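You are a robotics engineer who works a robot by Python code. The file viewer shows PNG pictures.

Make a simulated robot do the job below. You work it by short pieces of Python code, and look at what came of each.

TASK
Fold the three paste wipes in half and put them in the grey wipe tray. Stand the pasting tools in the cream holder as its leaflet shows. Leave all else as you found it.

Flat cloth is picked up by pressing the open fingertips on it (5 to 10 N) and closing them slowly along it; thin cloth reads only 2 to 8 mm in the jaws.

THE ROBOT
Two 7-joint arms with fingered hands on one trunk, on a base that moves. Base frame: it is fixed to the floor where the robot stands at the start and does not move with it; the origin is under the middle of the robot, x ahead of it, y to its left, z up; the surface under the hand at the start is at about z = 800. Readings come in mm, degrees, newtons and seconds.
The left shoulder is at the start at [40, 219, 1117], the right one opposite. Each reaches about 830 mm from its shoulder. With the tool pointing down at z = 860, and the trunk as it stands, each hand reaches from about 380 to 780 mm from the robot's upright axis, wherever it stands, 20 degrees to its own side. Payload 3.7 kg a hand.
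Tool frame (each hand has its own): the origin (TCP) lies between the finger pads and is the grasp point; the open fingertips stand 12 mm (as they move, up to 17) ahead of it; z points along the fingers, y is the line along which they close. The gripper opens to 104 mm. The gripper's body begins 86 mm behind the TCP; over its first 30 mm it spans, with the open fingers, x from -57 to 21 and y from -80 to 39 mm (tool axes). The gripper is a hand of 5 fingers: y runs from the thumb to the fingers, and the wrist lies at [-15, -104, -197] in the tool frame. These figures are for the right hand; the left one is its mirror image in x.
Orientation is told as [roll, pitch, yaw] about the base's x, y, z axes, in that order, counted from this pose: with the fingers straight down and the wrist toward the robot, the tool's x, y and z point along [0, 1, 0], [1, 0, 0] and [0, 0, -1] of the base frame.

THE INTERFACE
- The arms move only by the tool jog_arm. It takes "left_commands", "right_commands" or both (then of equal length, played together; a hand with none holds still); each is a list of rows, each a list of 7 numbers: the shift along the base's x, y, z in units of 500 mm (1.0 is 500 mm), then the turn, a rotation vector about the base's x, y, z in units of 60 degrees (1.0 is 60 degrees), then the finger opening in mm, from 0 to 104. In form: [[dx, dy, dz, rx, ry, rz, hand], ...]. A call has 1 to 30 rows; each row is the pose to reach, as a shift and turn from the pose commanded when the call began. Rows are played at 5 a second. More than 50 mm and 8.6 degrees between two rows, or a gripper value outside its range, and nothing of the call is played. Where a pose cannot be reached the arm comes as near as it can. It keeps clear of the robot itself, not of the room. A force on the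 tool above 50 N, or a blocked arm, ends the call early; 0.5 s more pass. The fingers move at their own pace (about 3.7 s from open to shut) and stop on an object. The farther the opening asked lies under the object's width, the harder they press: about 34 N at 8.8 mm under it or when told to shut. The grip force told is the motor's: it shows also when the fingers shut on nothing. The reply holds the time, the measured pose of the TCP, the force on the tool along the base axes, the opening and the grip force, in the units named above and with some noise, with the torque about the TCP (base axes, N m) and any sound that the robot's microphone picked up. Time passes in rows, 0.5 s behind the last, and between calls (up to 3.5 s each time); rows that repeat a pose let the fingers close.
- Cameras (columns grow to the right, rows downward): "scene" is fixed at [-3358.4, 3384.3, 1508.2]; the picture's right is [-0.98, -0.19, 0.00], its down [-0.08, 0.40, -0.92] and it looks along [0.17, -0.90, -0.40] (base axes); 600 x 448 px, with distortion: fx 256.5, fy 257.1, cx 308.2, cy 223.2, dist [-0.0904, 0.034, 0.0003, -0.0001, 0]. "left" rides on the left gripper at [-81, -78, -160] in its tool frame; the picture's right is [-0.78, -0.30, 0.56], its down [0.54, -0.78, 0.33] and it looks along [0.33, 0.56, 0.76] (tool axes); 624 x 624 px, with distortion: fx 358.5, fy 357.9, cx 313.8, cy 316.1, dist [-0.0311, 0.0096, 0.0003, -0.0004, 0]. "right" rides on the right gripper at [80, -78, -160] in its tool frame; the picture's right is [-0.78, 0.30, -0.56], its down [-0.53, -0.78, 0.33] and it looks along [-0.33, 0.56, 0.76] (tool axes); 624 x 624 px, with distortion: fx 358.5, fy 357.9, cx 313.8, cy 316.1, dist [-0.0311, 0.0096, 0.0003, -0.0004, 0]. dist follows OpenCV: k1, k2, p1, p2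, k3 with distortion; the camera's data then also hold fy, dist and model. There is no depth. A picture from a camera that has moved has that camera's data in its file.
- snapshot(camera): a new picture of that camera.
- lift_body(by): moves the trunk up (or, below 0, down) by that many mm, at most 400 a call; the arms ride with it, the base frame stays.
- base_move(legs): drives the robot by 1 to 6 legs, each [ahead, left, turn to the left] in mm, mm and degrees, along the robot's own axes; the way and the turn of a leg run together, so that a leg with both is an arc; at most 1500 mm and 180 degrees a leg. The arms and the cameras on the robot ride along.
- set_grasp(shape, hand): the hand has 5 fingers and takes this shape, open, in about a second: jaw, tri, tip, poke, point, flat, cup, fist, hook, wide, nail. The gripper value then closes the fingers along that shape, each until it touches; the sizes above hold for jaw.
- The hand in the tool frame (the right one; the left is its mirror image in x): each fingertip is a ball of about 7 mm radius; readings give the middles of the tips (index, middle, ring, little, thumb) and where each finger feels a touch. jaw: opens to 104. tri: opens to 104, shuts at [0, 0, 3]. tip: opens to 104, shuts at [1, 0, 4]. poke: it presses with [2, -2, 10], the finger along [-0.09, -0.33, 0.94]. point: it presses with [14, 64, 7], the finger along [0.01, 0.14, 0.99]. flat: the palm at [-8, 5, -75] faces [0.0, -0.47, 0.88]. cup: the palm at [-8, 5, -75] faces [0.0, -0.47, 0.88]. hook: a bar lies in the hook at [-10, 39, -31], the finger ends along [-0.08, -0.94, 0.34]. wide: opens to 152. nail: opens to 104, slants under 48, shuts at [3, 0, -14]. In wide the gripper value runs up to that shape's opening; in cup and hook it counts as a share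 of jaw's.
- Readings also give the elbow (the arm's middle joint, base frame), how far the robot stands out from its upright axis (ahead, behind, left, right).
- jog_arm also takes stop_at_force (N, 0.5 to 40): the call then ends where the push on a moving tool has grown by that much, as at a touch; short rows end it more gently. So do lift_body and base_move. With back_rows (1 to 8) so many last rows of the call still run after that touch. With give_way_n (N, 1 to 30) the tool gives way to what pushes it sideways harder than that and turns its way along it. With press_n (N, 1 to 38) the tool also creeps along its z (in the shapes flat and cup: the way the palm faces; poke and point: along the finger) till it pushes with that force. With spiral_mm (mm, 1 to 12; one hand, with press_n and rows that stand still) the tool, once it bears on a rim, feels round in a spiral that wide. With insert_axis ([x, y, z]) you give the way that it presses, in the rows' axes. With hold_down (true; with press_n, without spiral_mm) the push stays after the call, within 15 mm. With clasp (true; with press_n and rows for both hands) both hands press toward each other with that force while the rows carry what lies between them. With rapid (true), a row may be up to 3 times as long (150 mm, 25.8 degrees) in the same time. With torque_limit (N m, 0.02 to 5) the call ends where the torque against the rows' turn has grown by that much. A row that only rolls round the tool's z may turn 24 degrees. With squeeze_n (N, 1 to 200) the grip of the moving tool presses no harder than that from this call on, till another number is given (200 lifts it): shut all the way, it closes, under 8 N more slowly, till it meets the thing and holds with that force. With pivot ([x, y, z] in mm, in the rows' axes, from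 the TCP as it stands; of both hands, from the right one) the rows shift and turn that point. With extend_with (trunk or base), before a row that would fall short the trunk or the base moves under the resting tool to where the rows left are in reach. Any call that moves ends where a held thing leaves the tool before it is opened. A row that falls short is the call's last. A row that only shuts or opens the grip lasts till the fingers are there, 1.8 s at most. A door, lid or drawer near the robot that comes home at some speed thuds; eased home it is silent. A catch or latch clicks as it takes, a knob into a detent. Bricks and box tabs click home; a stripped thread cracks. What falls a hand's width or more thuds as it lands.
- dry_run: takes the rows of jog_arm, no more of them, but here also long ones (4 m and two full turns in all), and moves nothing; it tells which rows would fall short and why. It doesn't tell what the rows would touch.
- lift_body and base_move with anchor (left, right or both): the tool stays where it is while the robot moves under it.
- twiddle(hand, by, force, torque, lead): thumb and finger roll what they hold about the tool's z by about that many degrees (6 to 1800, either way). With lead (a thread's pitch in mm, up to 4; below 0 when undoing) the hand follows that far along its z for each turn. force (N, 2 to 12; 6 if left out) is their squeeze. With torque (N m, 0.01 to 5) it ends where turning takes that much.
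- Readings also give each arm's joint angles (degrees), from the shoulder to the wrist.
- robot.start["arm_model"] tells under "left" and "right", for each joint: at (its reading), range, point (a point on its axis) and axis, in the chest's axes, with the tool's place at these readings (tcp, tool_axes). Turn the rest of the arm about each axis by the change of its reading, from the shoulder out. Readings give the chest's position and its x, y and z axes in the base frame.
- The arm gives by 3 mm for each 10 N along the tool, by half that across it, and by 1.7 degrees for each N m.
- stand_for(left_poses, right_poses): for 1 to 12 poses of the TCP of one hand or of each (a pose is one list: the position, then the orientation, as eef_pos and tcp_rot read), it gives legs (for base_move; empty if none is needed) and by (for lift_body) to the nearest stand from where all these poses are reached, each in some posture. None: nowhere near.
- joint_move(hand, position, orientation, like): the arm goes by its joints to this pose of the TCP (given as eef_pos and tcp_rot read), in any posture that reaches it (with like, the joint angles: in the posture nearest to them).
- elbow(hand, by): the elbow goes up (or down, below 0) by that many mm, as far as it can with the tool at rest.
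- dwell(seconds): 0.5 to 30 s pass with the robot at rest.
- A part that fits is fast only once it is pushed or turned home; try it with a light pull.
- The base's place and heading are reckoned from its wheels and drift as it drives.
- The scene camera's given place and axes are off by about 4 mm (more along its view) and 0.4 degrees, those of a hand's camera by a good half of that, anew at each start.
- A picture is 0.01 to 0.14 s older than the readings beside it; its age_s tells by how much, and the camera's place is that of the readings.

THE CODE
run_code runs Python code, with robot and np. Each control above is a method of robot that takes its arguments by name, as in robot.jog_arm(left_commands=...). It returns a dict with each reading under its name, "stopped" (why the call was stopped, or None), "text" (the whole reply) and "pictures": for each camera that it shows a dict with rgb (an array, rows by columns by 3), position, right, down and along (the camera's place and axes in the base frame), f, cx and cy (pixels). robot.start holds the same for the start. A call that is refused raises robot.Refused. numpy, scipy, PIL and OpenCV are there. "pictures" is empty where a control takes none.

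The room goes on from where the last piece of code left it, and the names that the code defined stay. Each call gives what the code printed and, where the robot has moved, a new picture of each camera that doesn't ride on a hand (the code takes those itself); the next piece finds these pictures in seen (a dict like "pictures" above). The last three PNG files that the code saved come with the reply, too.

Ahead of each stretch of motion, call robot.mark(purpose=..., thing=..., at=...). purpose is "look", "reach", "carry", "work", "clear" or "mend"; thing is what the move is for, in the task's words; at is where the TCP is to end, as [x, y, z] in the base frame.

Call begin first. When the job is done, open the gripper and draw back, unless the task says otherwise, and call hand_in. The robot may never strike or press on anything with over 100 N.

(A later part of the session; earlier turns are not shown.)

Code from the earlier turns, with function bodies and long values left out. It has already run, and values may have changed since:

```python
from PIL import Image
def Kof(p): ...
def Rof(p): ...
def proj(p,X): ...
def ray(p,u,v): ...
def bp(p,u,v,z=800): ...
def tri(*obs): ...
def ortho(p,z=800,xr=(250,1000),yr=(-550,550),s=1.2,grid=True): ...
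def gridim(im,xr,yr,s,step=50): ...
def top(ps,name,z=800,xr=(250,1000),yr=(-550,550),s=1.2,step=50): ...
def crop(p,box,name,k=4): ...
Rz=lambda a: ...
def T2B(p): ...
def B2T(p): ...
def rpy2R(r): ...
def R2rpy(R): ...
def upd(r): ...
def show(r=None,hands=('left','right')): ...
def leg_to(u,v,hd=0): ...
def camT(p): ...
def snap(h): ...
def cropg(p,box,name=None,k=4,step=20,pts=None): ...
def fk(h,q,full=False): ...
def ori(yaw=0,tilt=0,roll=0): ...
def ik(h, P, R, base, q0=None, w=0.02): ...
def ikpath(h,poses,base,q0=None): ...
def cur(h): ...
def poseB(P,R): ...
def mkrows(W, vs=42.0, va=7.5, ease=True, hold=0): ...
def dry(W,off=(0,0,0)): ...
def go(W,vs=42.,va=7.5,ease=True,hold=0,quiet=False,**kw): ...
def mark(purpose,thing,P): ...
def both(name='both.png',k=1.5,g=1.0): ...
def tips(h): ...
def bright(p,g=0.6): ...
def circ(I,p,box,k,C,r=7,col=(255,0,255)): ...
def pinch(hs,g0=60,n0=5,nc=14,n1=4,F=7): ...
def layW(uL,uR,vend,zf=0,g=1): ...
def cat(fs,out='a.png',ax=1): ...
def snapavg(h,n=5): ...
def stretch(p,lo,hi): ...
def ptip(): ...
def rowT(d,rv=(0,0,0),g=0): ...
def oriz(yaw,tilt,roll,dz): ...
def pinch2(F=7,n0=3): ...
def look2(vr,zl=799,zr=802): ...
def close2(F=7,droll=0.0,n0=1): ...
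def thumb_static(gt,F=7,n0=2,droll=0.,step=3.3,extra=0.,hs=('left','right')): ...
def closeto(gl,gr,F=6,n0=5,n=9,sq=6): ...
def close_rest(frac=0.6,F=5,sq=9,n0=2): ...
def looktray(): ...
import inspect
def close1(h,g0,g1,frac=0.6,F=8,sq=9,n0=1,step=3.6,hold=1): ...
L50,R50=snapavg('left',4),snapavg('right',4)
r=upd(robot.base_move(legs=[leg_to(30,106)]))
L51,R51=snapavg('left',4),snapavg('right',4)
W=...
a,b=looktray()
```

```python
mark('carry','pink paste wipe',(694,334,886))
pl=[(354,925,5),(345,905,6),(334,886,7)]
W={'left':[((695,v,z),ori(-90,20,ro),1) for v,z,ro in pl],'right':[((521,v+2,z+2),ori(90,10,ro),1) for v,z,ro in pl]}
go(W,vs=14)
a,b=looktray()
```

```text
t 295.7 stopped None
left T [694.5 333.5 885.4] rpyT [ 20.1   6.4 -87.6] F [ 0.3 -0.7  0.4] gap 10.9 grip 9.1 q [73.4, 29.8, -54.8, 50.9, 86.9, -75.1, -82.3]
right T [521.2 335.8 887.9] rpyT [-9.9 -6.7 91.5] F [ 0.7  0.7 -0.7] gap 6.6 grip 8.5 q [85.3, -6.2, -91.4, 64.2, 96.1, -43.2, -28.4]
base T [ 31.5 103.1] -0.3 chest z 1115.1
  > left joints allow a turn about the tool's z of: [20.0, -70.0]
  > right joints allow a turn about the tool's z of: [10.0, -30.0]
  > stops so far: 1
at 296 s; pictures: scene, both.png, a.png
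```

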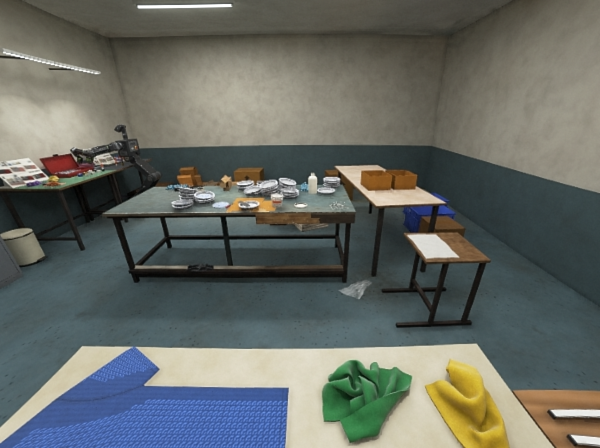

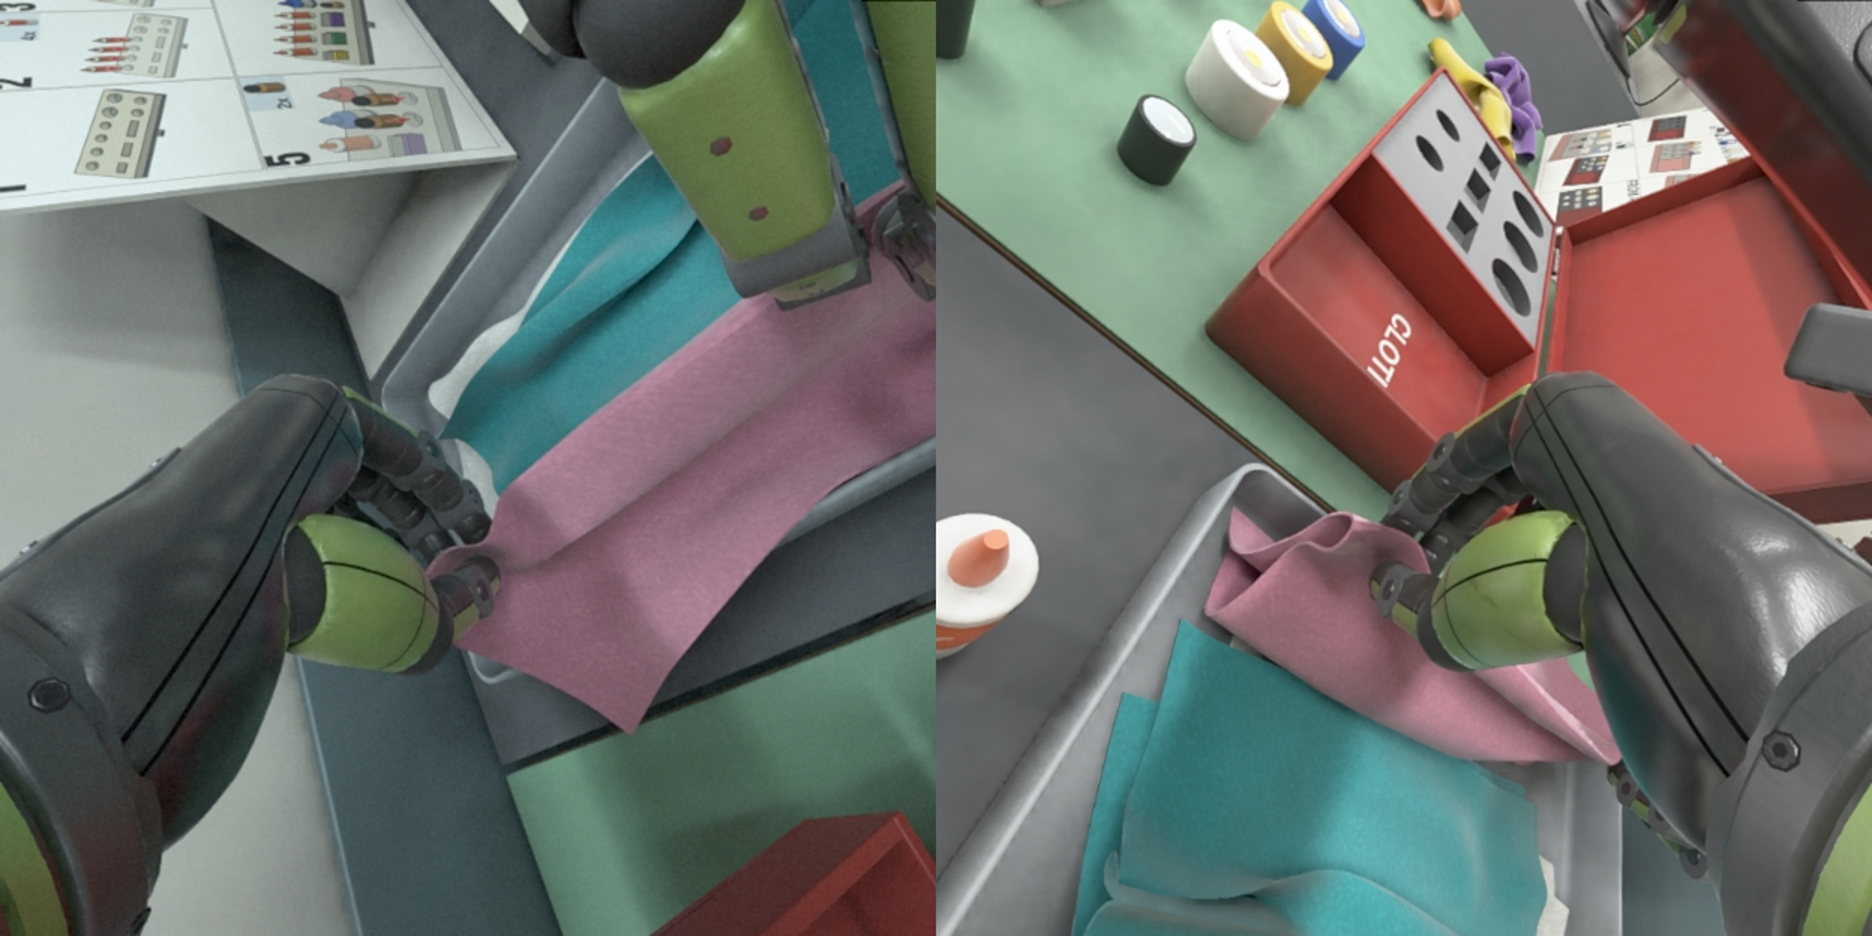

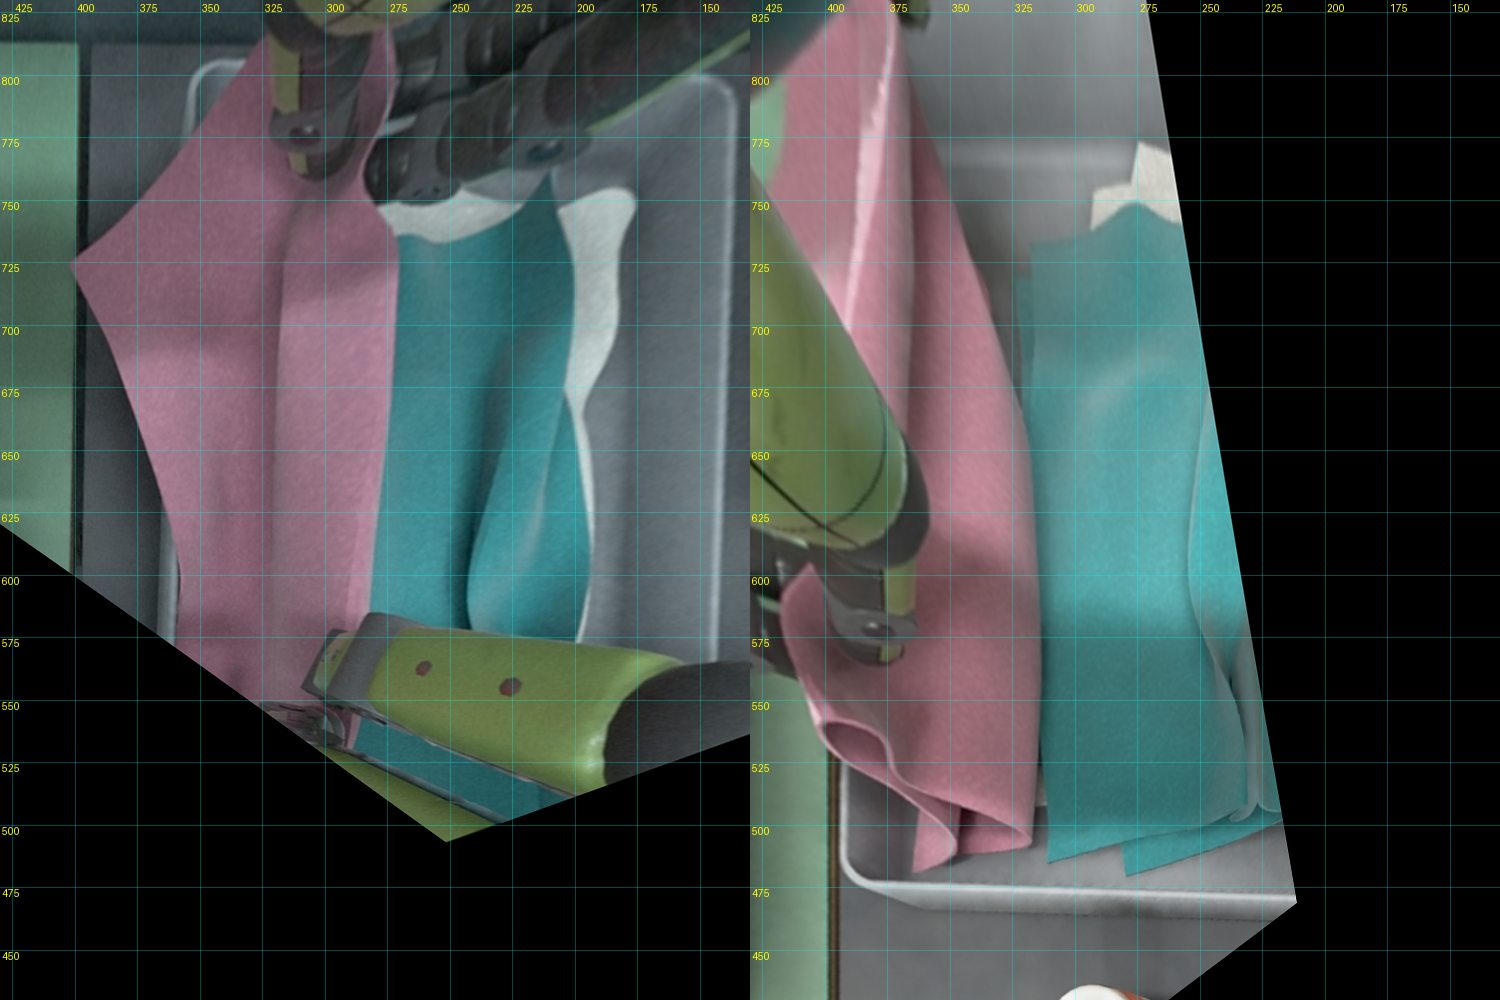

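```python
mark('carry','pink paste wipe',(696,260,852))
pl=[(312,869,10),(286,857,13),(260,852,15)]
W={'left':[((697,v,z),ori(-90,20,ro),1) for v,z,ro in pl],'right':[((523,v+3,z+2),ori(90,10,ro),1) for v,z,ro in pl]}
go(W,vs=14)
a,b=looktray()
```

```text
t 297.8 stopped None
left T [696.6 259.7 852.7] rpyT [ 20.7  14.3 -85. ] F [ 0.2 -0.4  0.3] gap 10.9 grip 8.9 q [74.0, 22.2, -64.2, 54.1, 77.8, -69.3, -68.4]
right T [522.6 262.5 854.5] rpyT [-10.2 -14.9  92.7] F [ 0.2  0.6 -0.7] gap 6.6 grip 9.2 q [76.6, 10.5, -88.3, 78.7, 96.4, -36.2, -37.0]
base T [ 31.5 103.1] -0.3 chest z 1113.8
  > left joints allow a turn about the tool's z of: [20.0, -70.0]
  > right joints allow a turn about the tool's z of: [0.0, -70.0]
  > stops so far: 1
at 298 s; pictures: scene, both.png, a.png
```

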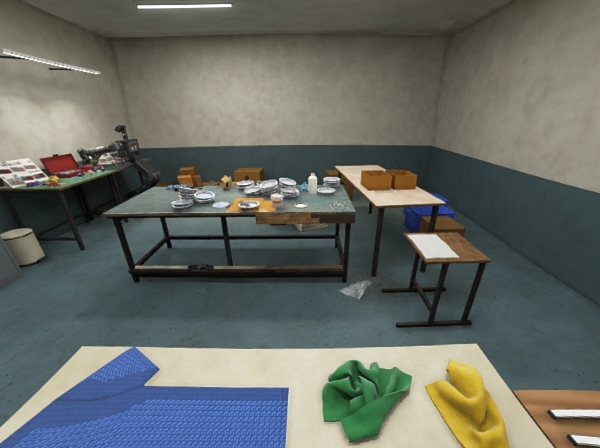

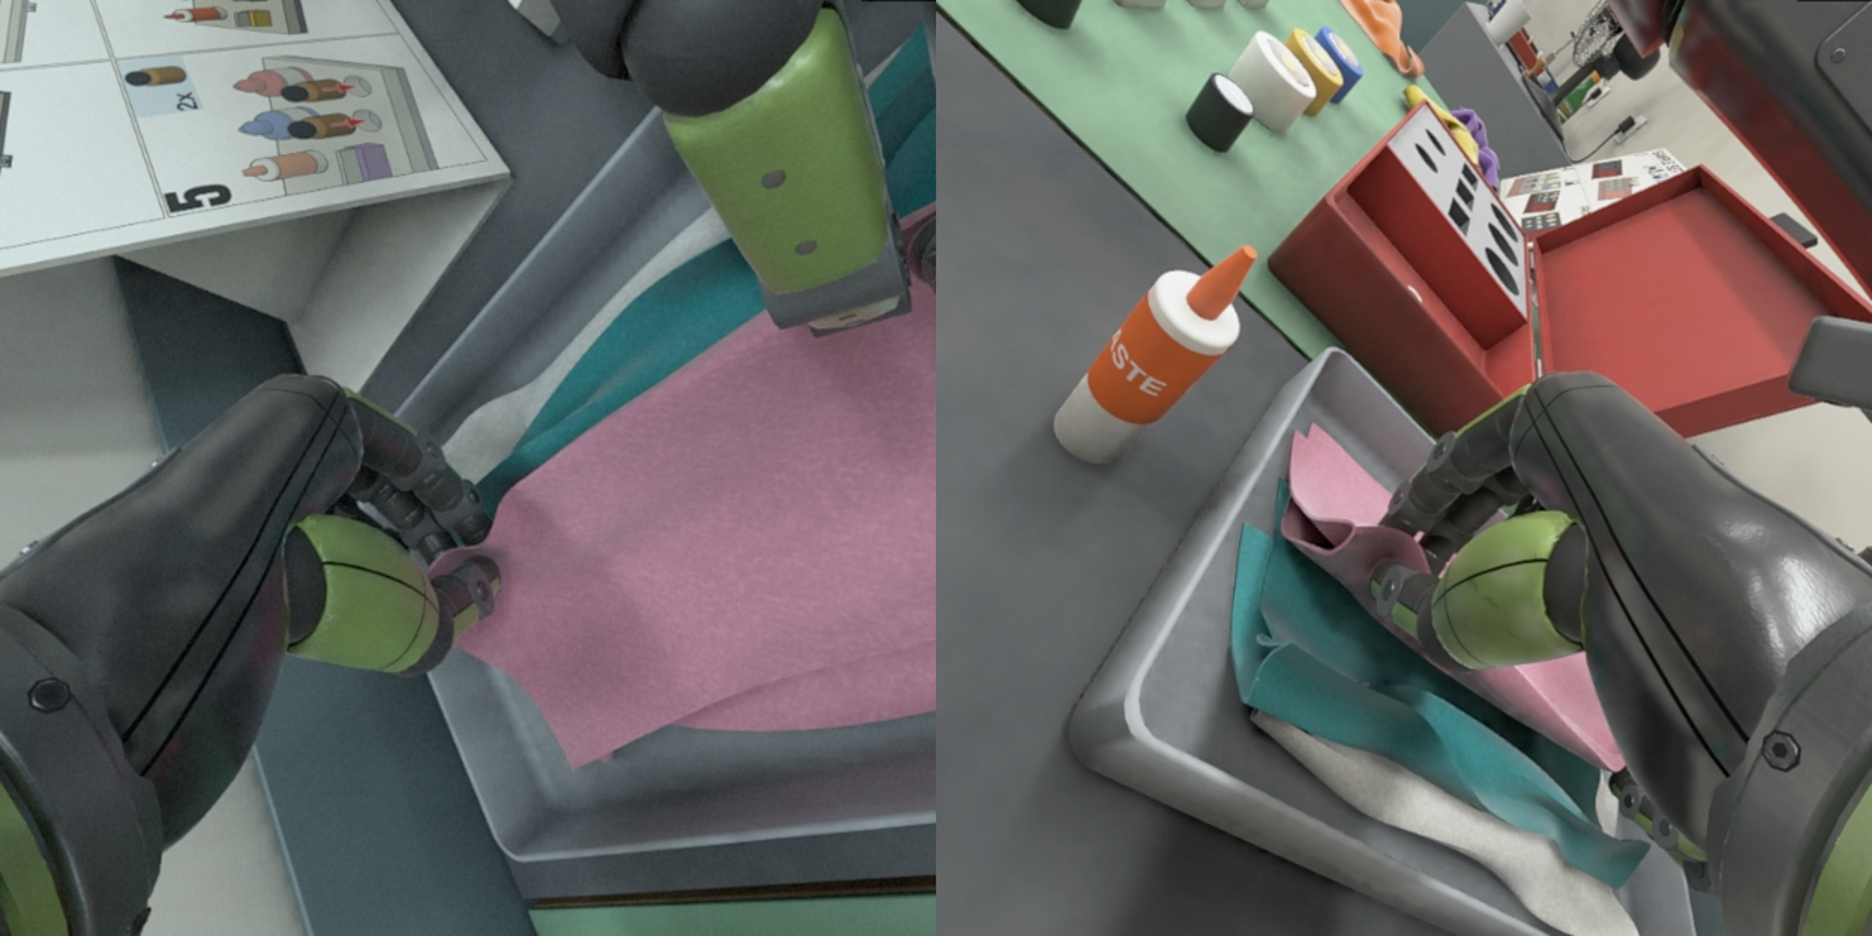

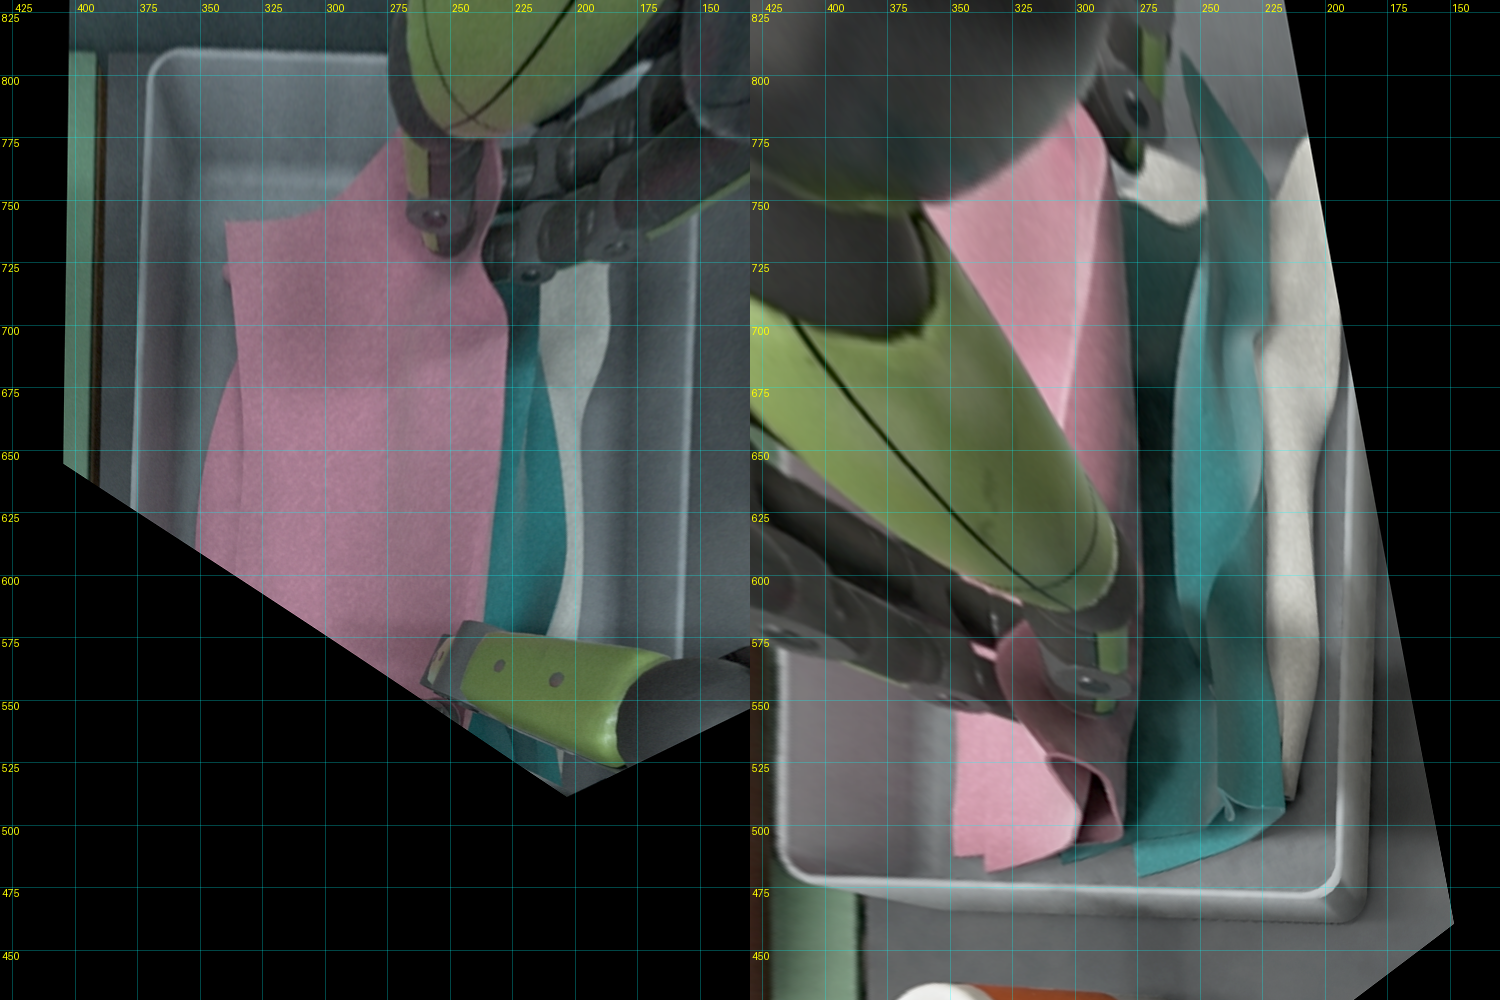

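```python
mark('clear','pink paste wipe',(670,255,960))
pl=[(255,851,16,12),(250,853,17,28),(247,858,17,42)]
W={'left':[((697,v,z),ori(-90,20,ro),g) for v,z,ro,g in pl],'right':[((523,v+3,z+2),ori(90,10,ro),g) for v,z,ro,g in pl]}
go(W,vs=2.6,quiet=True,ease=False)
W={'left':[((694,246,890),ori(-90,19,13),46),((675,262,965),ori(-88,15,4),52)],'right':[((521,248,892),ori(90,9,13),46),((500,235,975),ori(84,6,4),52)]}
go(W,vs=28)
a,b=looktray()
```

```text
t 301.0 stopped None
left T [674.9 262.4 965.3] rpyT [ 15.5   3.5 -87. ] F [ 0.4 -0.4  0.3] gap 50.3 grip 0.1 q [81.1, 26.0, -56.6, 55.8, 89.6, -81.2, -67.1]
right T [499.6 235.2 974.7] rpyT [-5.6 -4.8 84.5] F [ 0.   0.2 -0.4] gap 51.1 grip 0.0 q [96.6, 12.1, -89.5, 87.0, 98.8, -50.1, -12.1]
base T [ 31.5 103.1] -0.3 chest z 1114.3
  > left joints allow a turn about the tool's z of: [30.0, -90.0]
  > right joints allow a turn about the tool's z of: [150.0, -80.0]
  > stops so far: 1
at 301 s; pictures: scene, both.png, a.png
```

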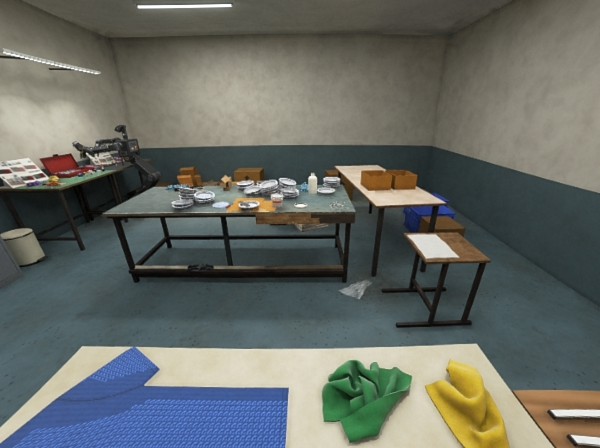

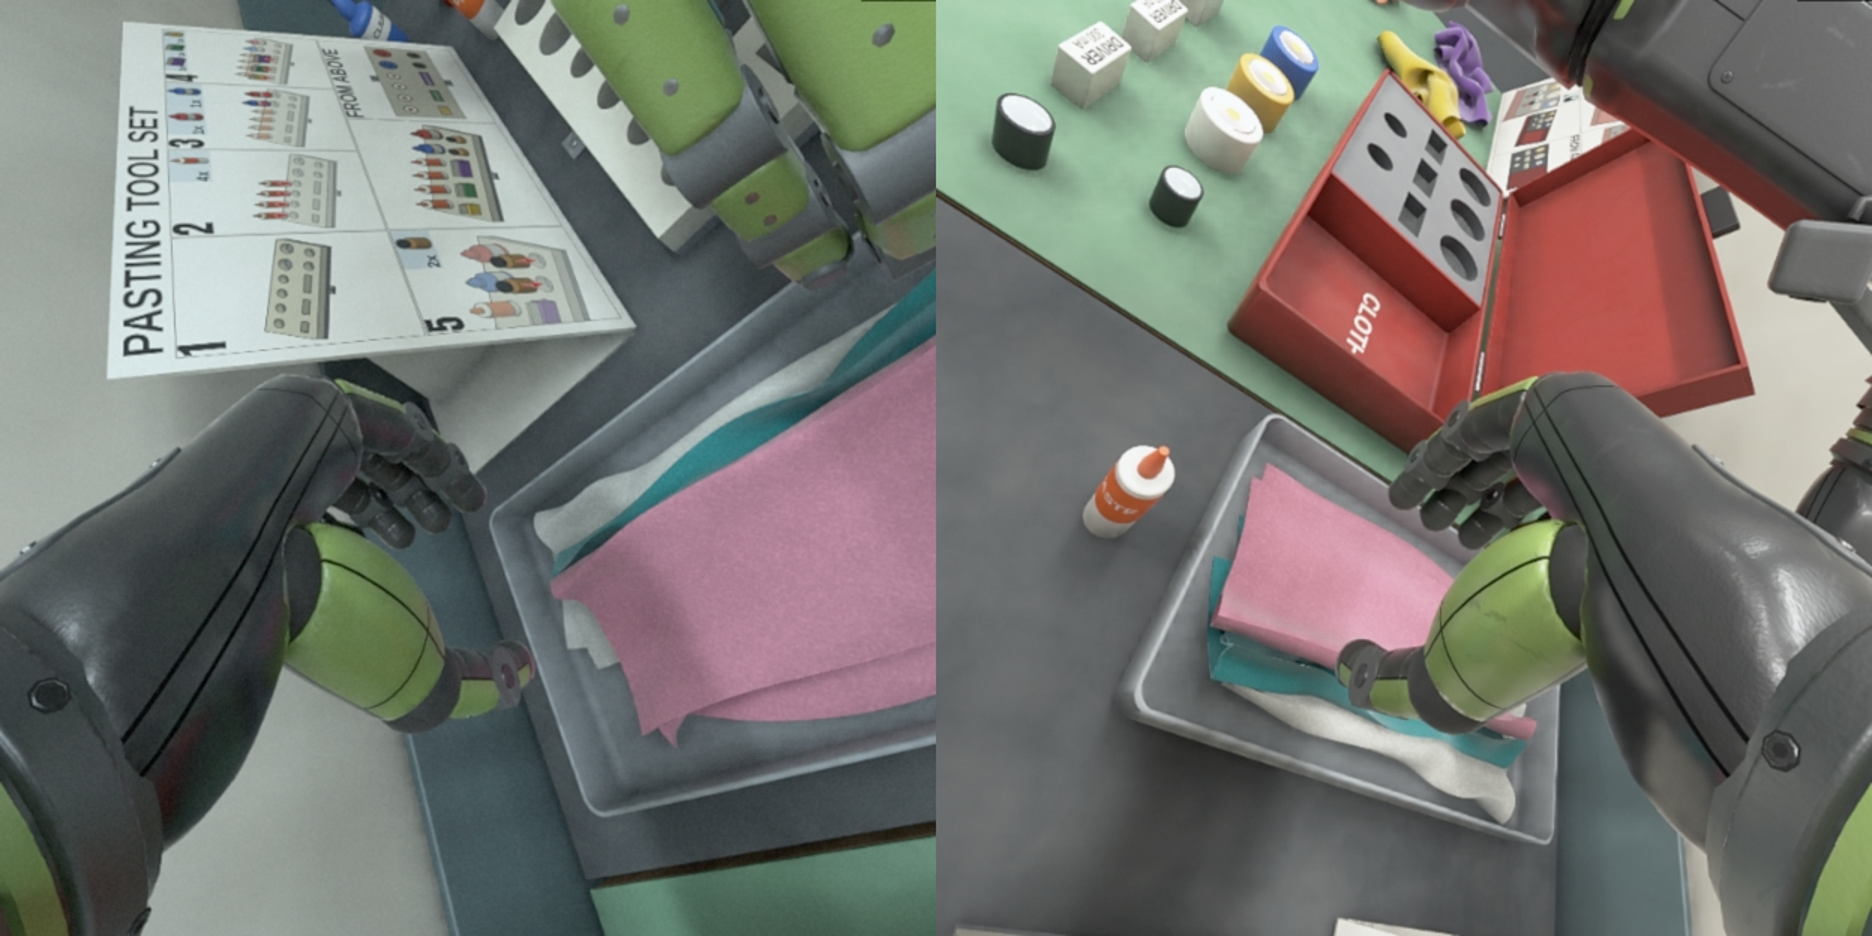

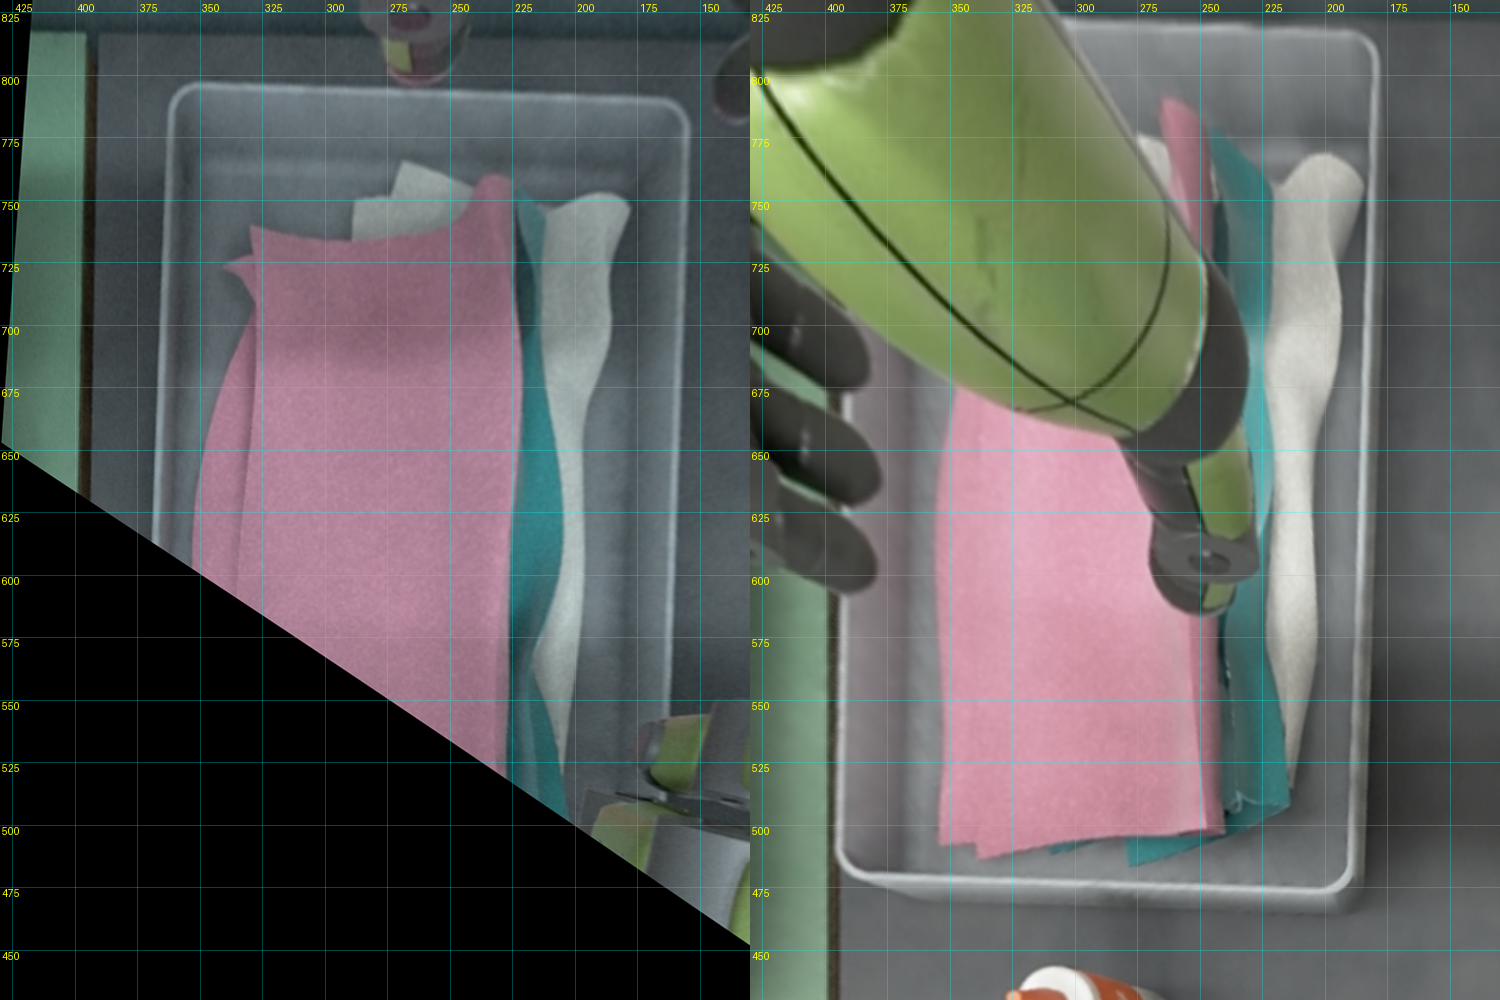

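```python
L52,R52=snapavg('left',8),snapavg('right',6)
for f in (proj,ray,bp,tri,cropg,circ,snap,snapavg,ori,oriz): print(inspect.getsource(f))
import cv2
src=np.float32([[123,21],[108,377],[634,327],[476,52]])/1.5
# leaflet corners: top-right, top-left, bottom-left, bottom-right
dst=np.float32([[1600,0],[0,0],[0,1000],[1600,1000]])
H=cv2.getPerspectiveTransform(src,dst)
Image.fromarray(cv2.warpPerspective(bright(L52,.8)['rgb'],H,(1600,1000),flags=cv2.INTER_CUBIC)).save('a.png')
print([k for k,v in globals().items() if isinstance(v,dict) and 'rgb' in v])
```

```text
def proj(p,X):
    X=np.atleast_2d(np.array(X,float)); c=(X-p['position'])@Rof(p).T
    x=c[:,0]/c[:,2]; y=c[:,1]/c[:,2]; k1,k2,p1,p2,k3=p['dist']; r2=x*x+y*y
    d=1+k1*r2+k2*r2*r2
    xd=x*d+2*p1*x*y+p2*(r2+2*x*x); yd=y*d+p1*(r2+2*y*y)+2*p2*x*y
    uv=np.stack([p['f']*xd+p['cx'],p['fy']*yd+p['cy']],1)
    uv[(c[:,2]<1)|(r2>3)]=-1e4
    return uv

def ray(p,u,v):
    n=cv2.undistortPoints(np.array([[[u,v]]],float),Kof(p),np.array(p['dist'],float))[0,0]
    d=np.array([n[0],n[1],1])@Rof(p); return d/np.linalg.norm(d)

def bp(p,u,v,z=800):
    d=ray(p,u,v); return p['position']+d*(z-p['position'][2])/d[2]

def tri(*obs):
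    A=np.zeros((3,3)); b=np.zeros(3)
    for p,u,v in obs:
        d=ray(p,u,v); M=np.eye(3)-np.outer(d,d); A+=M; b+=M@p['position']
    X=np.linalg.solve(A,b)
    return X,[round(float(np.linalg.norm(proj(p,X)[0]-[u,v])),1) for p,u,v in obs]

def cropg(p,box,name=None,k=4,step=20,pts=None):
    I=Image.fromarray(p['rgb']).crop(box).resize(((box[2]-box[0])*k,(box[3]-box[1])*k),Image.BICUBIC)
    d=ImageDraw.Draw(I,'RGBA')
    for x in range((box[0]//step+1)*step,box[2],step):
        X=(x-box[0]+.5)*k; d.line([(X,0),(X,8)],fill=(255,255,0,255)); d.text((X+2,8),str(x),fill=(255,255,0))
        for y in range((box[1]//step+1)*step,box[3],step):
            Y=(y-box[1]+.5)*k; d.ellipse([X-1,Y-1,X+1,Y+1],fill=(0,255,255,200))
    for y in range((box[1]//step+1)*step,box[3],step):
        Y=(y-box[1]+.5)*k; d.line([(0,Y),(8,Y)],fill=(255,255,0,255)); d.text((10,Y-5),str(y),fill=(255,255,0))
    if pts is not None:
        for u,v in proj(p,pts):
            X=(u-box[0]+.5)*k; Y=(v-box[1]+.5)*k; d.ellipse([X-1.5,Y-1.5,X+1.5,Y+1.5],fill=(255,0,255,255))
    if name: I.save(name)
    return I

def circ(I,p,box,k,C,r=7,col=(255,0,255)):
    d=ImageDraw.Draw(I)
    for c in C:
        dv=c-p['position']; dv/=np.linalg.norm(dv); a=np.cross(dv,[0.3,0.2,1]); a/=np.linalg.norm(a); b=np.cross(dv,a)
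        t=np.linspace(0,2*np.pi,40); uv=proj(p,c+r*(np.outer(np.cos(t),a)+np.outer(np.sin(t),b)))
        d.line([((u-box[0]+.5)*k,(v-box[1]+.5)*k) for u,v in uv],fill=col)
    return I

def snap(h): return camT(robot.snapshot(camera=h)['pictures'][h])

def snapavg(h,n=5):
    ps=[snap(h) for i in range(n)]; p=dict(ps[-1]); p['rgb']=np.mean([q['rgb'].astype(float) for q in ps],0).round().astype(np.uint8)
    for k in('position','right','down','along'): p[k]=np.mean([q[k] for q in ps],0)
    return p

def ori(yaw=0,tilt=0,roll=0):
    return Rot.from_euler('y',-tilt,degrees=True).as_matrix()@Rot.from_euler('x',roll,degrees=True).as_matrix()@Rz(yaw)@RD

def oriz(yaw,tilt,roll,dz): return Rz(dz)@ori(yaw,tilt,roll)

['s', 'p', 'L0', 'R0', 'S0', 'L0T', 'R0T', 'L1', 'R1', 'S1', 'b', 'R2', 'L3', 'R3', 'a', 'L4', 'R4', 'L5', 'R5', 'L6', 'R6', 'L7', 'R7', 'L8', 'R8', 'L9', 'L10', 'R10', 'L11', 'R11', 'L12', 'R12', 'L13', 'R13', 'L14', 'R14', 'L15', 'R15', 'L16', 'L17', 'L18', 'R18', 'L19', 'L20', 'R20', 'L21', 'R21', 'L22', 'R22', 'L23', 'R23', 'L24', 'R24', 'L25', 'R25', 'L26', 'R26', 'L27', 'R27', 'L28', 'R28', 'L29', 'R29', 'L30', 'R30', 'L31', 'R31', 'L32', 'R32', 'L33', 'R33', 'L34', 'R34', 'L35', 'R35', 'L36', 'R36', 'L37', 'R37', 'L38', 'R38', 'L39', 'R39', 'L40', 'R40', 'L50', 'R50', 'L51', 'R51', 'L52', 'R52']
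at 301 s; pictures: a.png
```

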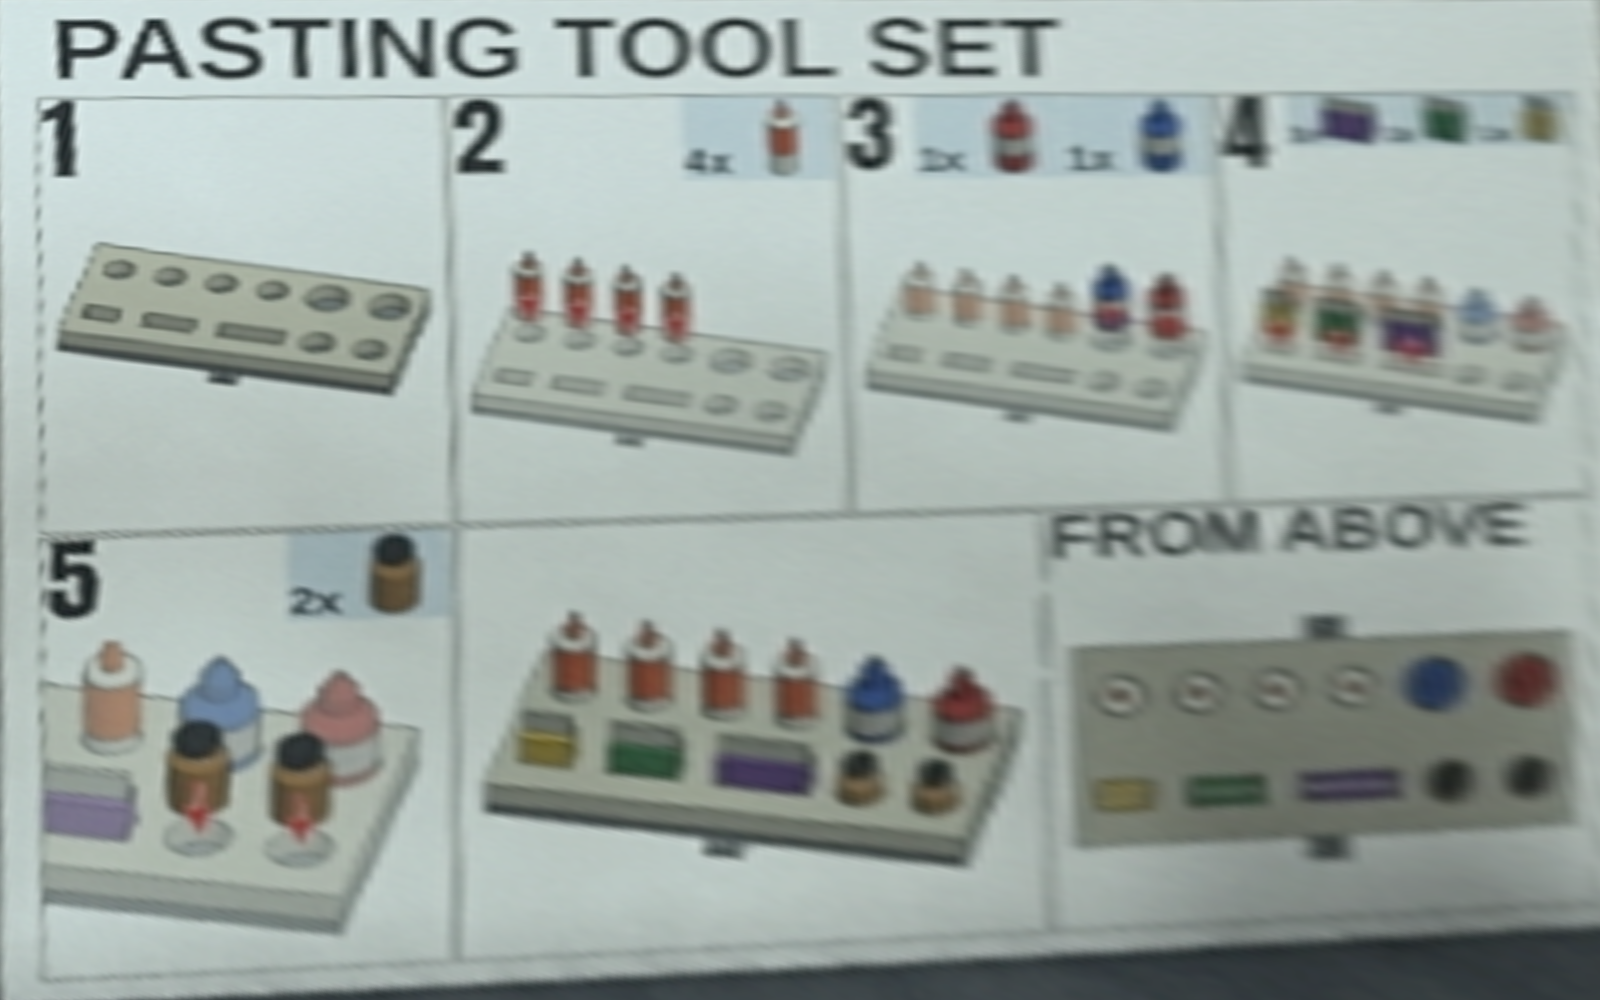

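```python
cropg(bright(L50,.7),(200,420,520,624),'a.png',k=5)
cropg(bright(L51,.7),(240,150,500,330),'b.png',k=6)
I1=cropg(bright(R51,.8),(120,200,400,340),None,k=5); I2=cropg(bright(R52,.8),(80,280,180,370),None,k=7)
C=Image.new('RGB',(2100,700)); C.paste(I1,(0,0)); C.paste(I2,(1400,0)); C.save('c.png')
```

```text
at 301 s; pictures: a.png, b.png
```

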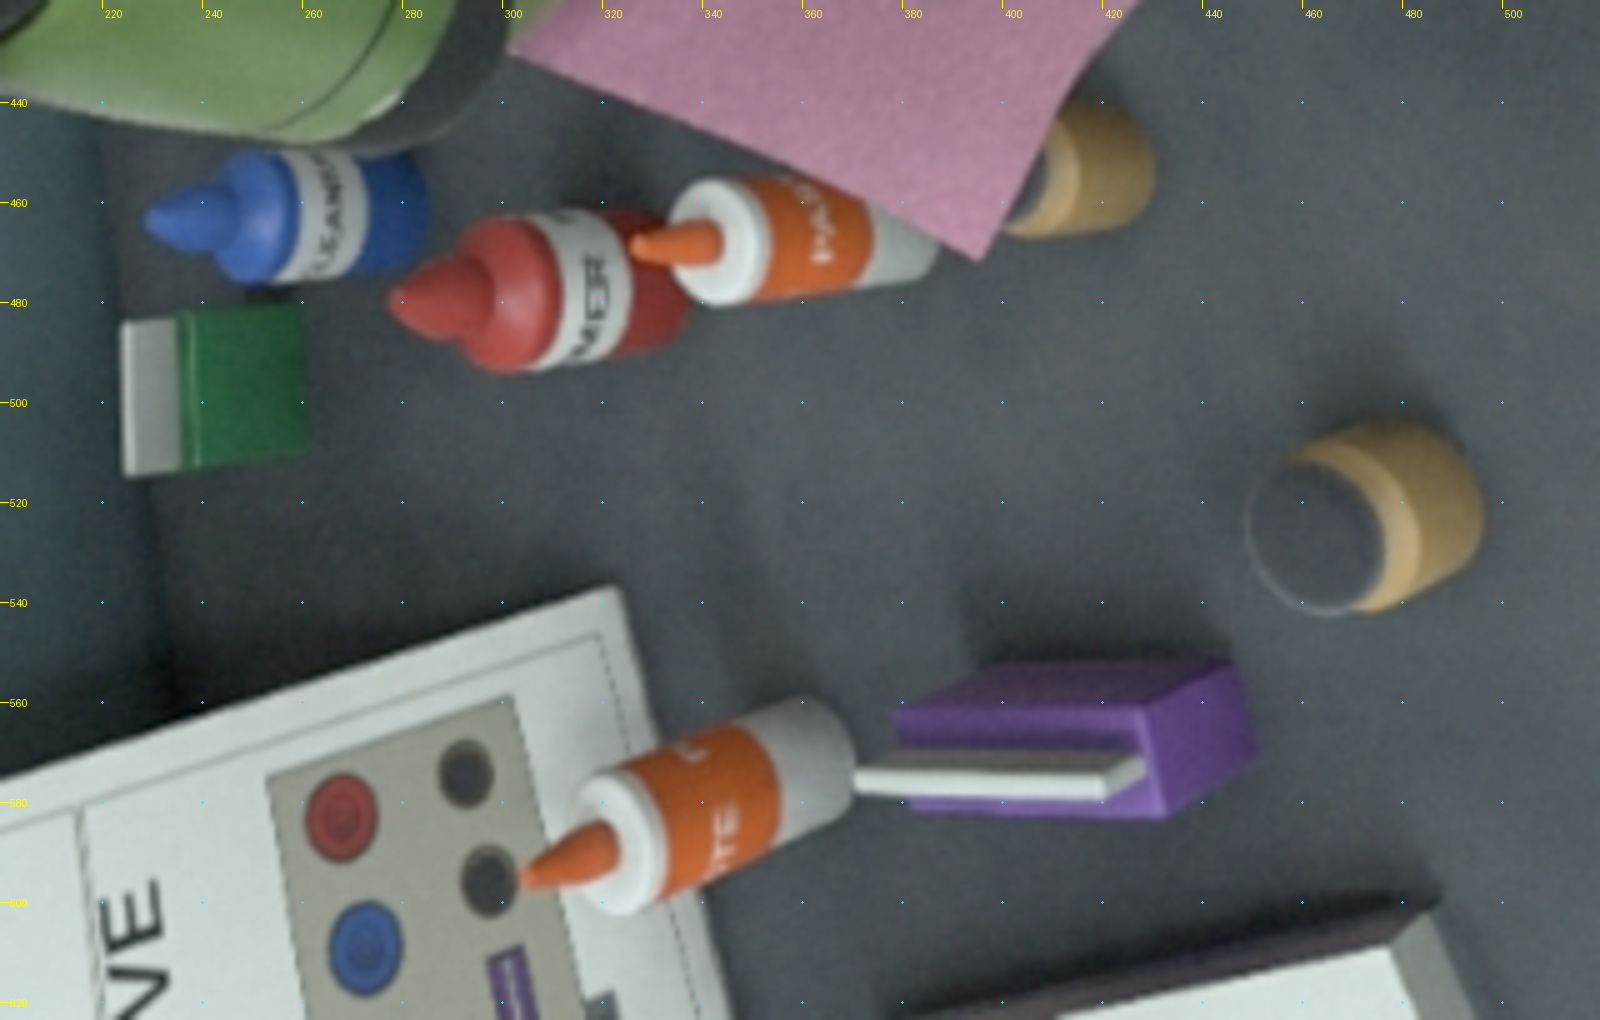

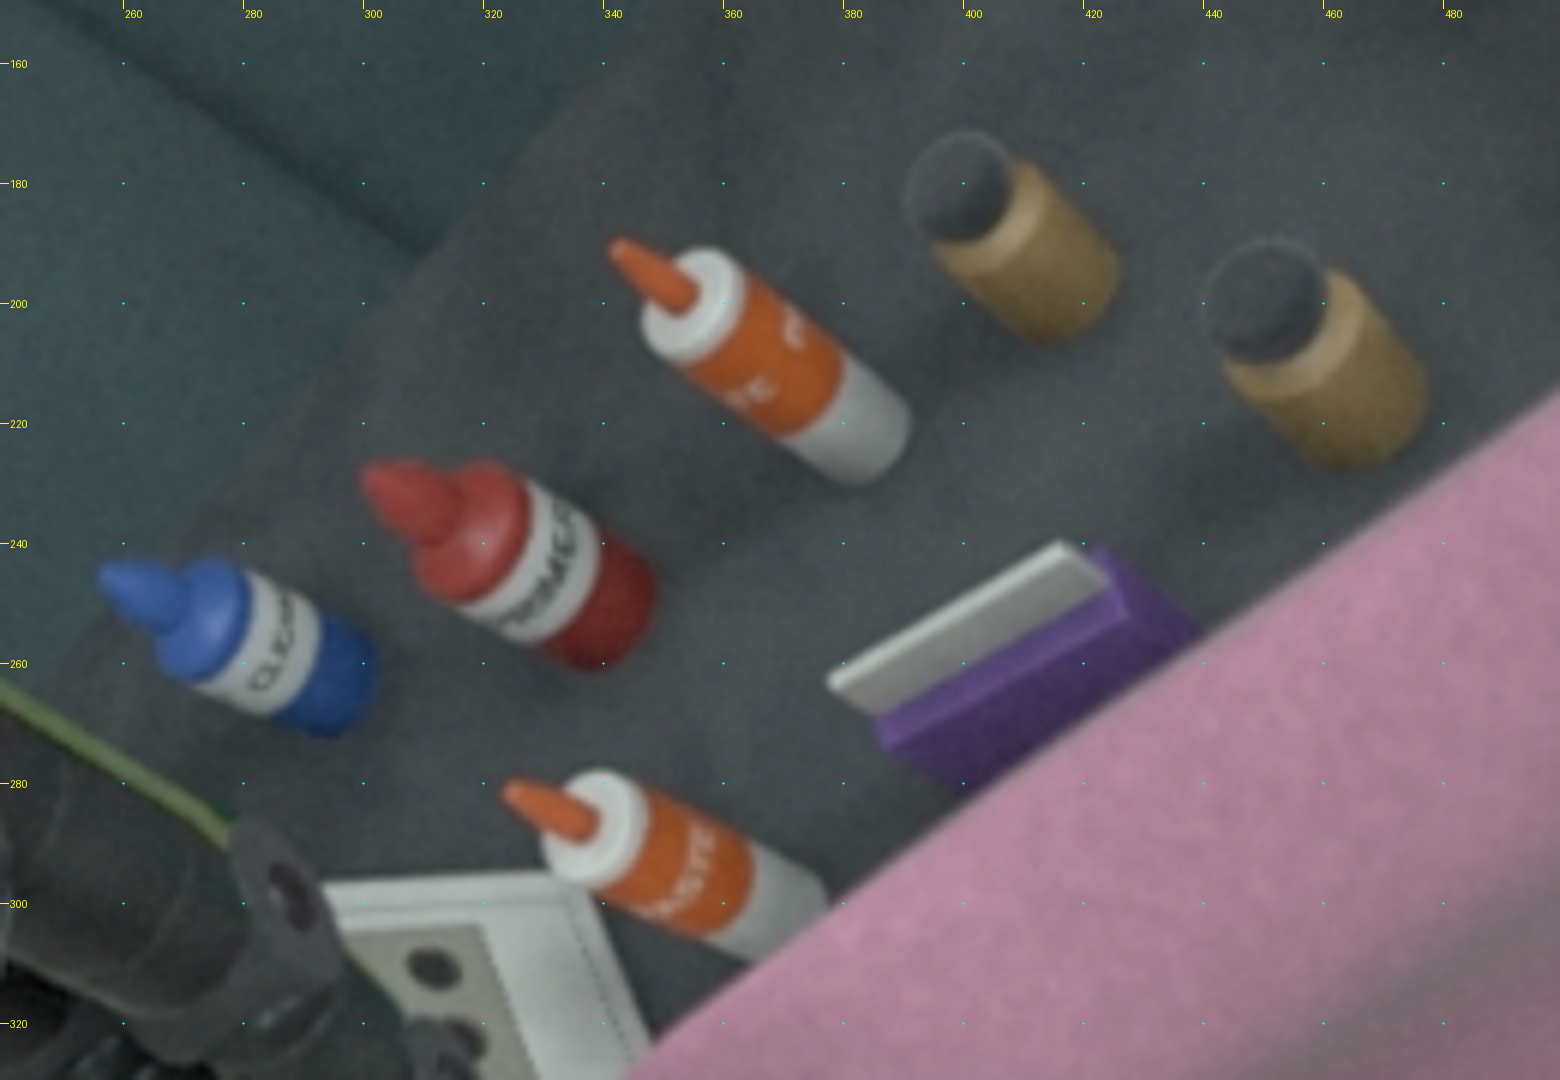

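```python
A_=lambda x,y:(L50,200+x/5-.5,420+y/5-.5); B_=lambda x,y:(L51,240+x/6-.5,150+y/6-.5)
for n,o in {'blue tip':(A_(152,219),B_(108,573)),'red tip':(A_(396,302),B_(373,474)),'D tip':(A_(639,245),B_(620,247)),'C tip':(A_(526,880),B_(512,791)),
 'jar1 top':(A_(1305,548),B_(1262,290)),'purple blade far':(A_(856,780),B_(830,680)),'purple blade near':(A_(1103,787),B_(1062,546)),
 'purple body near-left':(A_(1166,818),B_(1125,612)),'purple body near-right':(A_(1143,708),B_(1100,547)),'purple body far-left':(A_(912,811),B_(886,748))}.items():
    X,e=tri(*o); print(n,X.round(1),e)
print('green',[bp(*A_(x,y),z).round() for x,y,z in((310,452,799),(302,305,799))])
C.save('a.png')
```

```text
blue tip [ 665.4 -423.8  891.7] [0.4, 0.4]
red tip [ 577.3 -369.4  892.1] [0.6, 0.5]
D tip [ 495.  -351.6  899.5] [0.5, 0.4]
C tip [ 571.6 -255.4  899.6] [0.2, 0.1]
jar1 top [ 407.4 -262.   855.3] [1.6, 1.2]
purple blade far [ 513.6 -252.1  863.1] [0.2, 0.1]
purple blade near [ 461.  -239.6  862.9] [0.1, 0.1]
purple body near-left [ 461.4 -230.8  845.7] [0.2, 0.1]
purple body near-right [ 458.2 -247.6  844.4] [0.2, 0.1]
purple body far-left [ 516.4 -243.2  845.2] [0.4, 0.3]
green [array([ 733., -373.,  799.]), array([ 722., -415.,  799.])]
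at 301 s; pictures: none, as the robot has not moved
```

```python
top(bright(L51,.8),'a.png',z=823,xr=(420,620),yr=(-210,130),s=5,step=20);top(bright(R51,.9),'b.png',z=824,xr=(420,620),yr=(-210,130),s=5,step=20)
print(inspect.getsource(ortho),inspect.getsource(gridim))
```

```text
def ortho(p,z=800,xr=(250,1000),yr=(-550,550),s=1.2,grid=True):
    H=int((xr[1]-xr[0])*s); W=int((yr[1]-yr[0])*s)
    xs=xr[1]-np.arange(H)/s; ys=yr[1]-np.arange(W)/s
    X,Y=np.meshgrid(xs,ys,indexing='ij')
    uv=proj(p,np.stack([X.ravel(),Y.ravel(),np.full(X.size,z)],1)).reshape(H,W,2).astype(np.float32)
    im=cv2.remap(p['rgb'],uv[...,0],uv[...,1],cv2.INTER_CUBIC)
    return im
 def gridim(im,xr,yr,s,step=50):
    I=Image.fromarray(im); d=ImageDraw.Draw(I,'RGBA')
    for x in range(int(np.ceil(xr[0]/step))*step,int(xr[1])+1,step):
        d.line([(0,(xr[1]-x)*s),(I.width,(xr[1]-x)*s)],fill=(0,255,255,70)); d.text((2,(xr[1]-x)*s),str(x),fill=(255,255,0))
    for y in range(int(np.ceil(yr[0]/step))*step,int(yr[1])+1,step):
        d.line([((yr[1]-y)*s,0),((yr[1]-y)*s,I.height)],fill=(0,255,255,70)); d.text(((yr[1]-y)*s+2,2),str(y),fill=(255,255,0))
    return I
at 301 s; pictures: a.png, b.png
```

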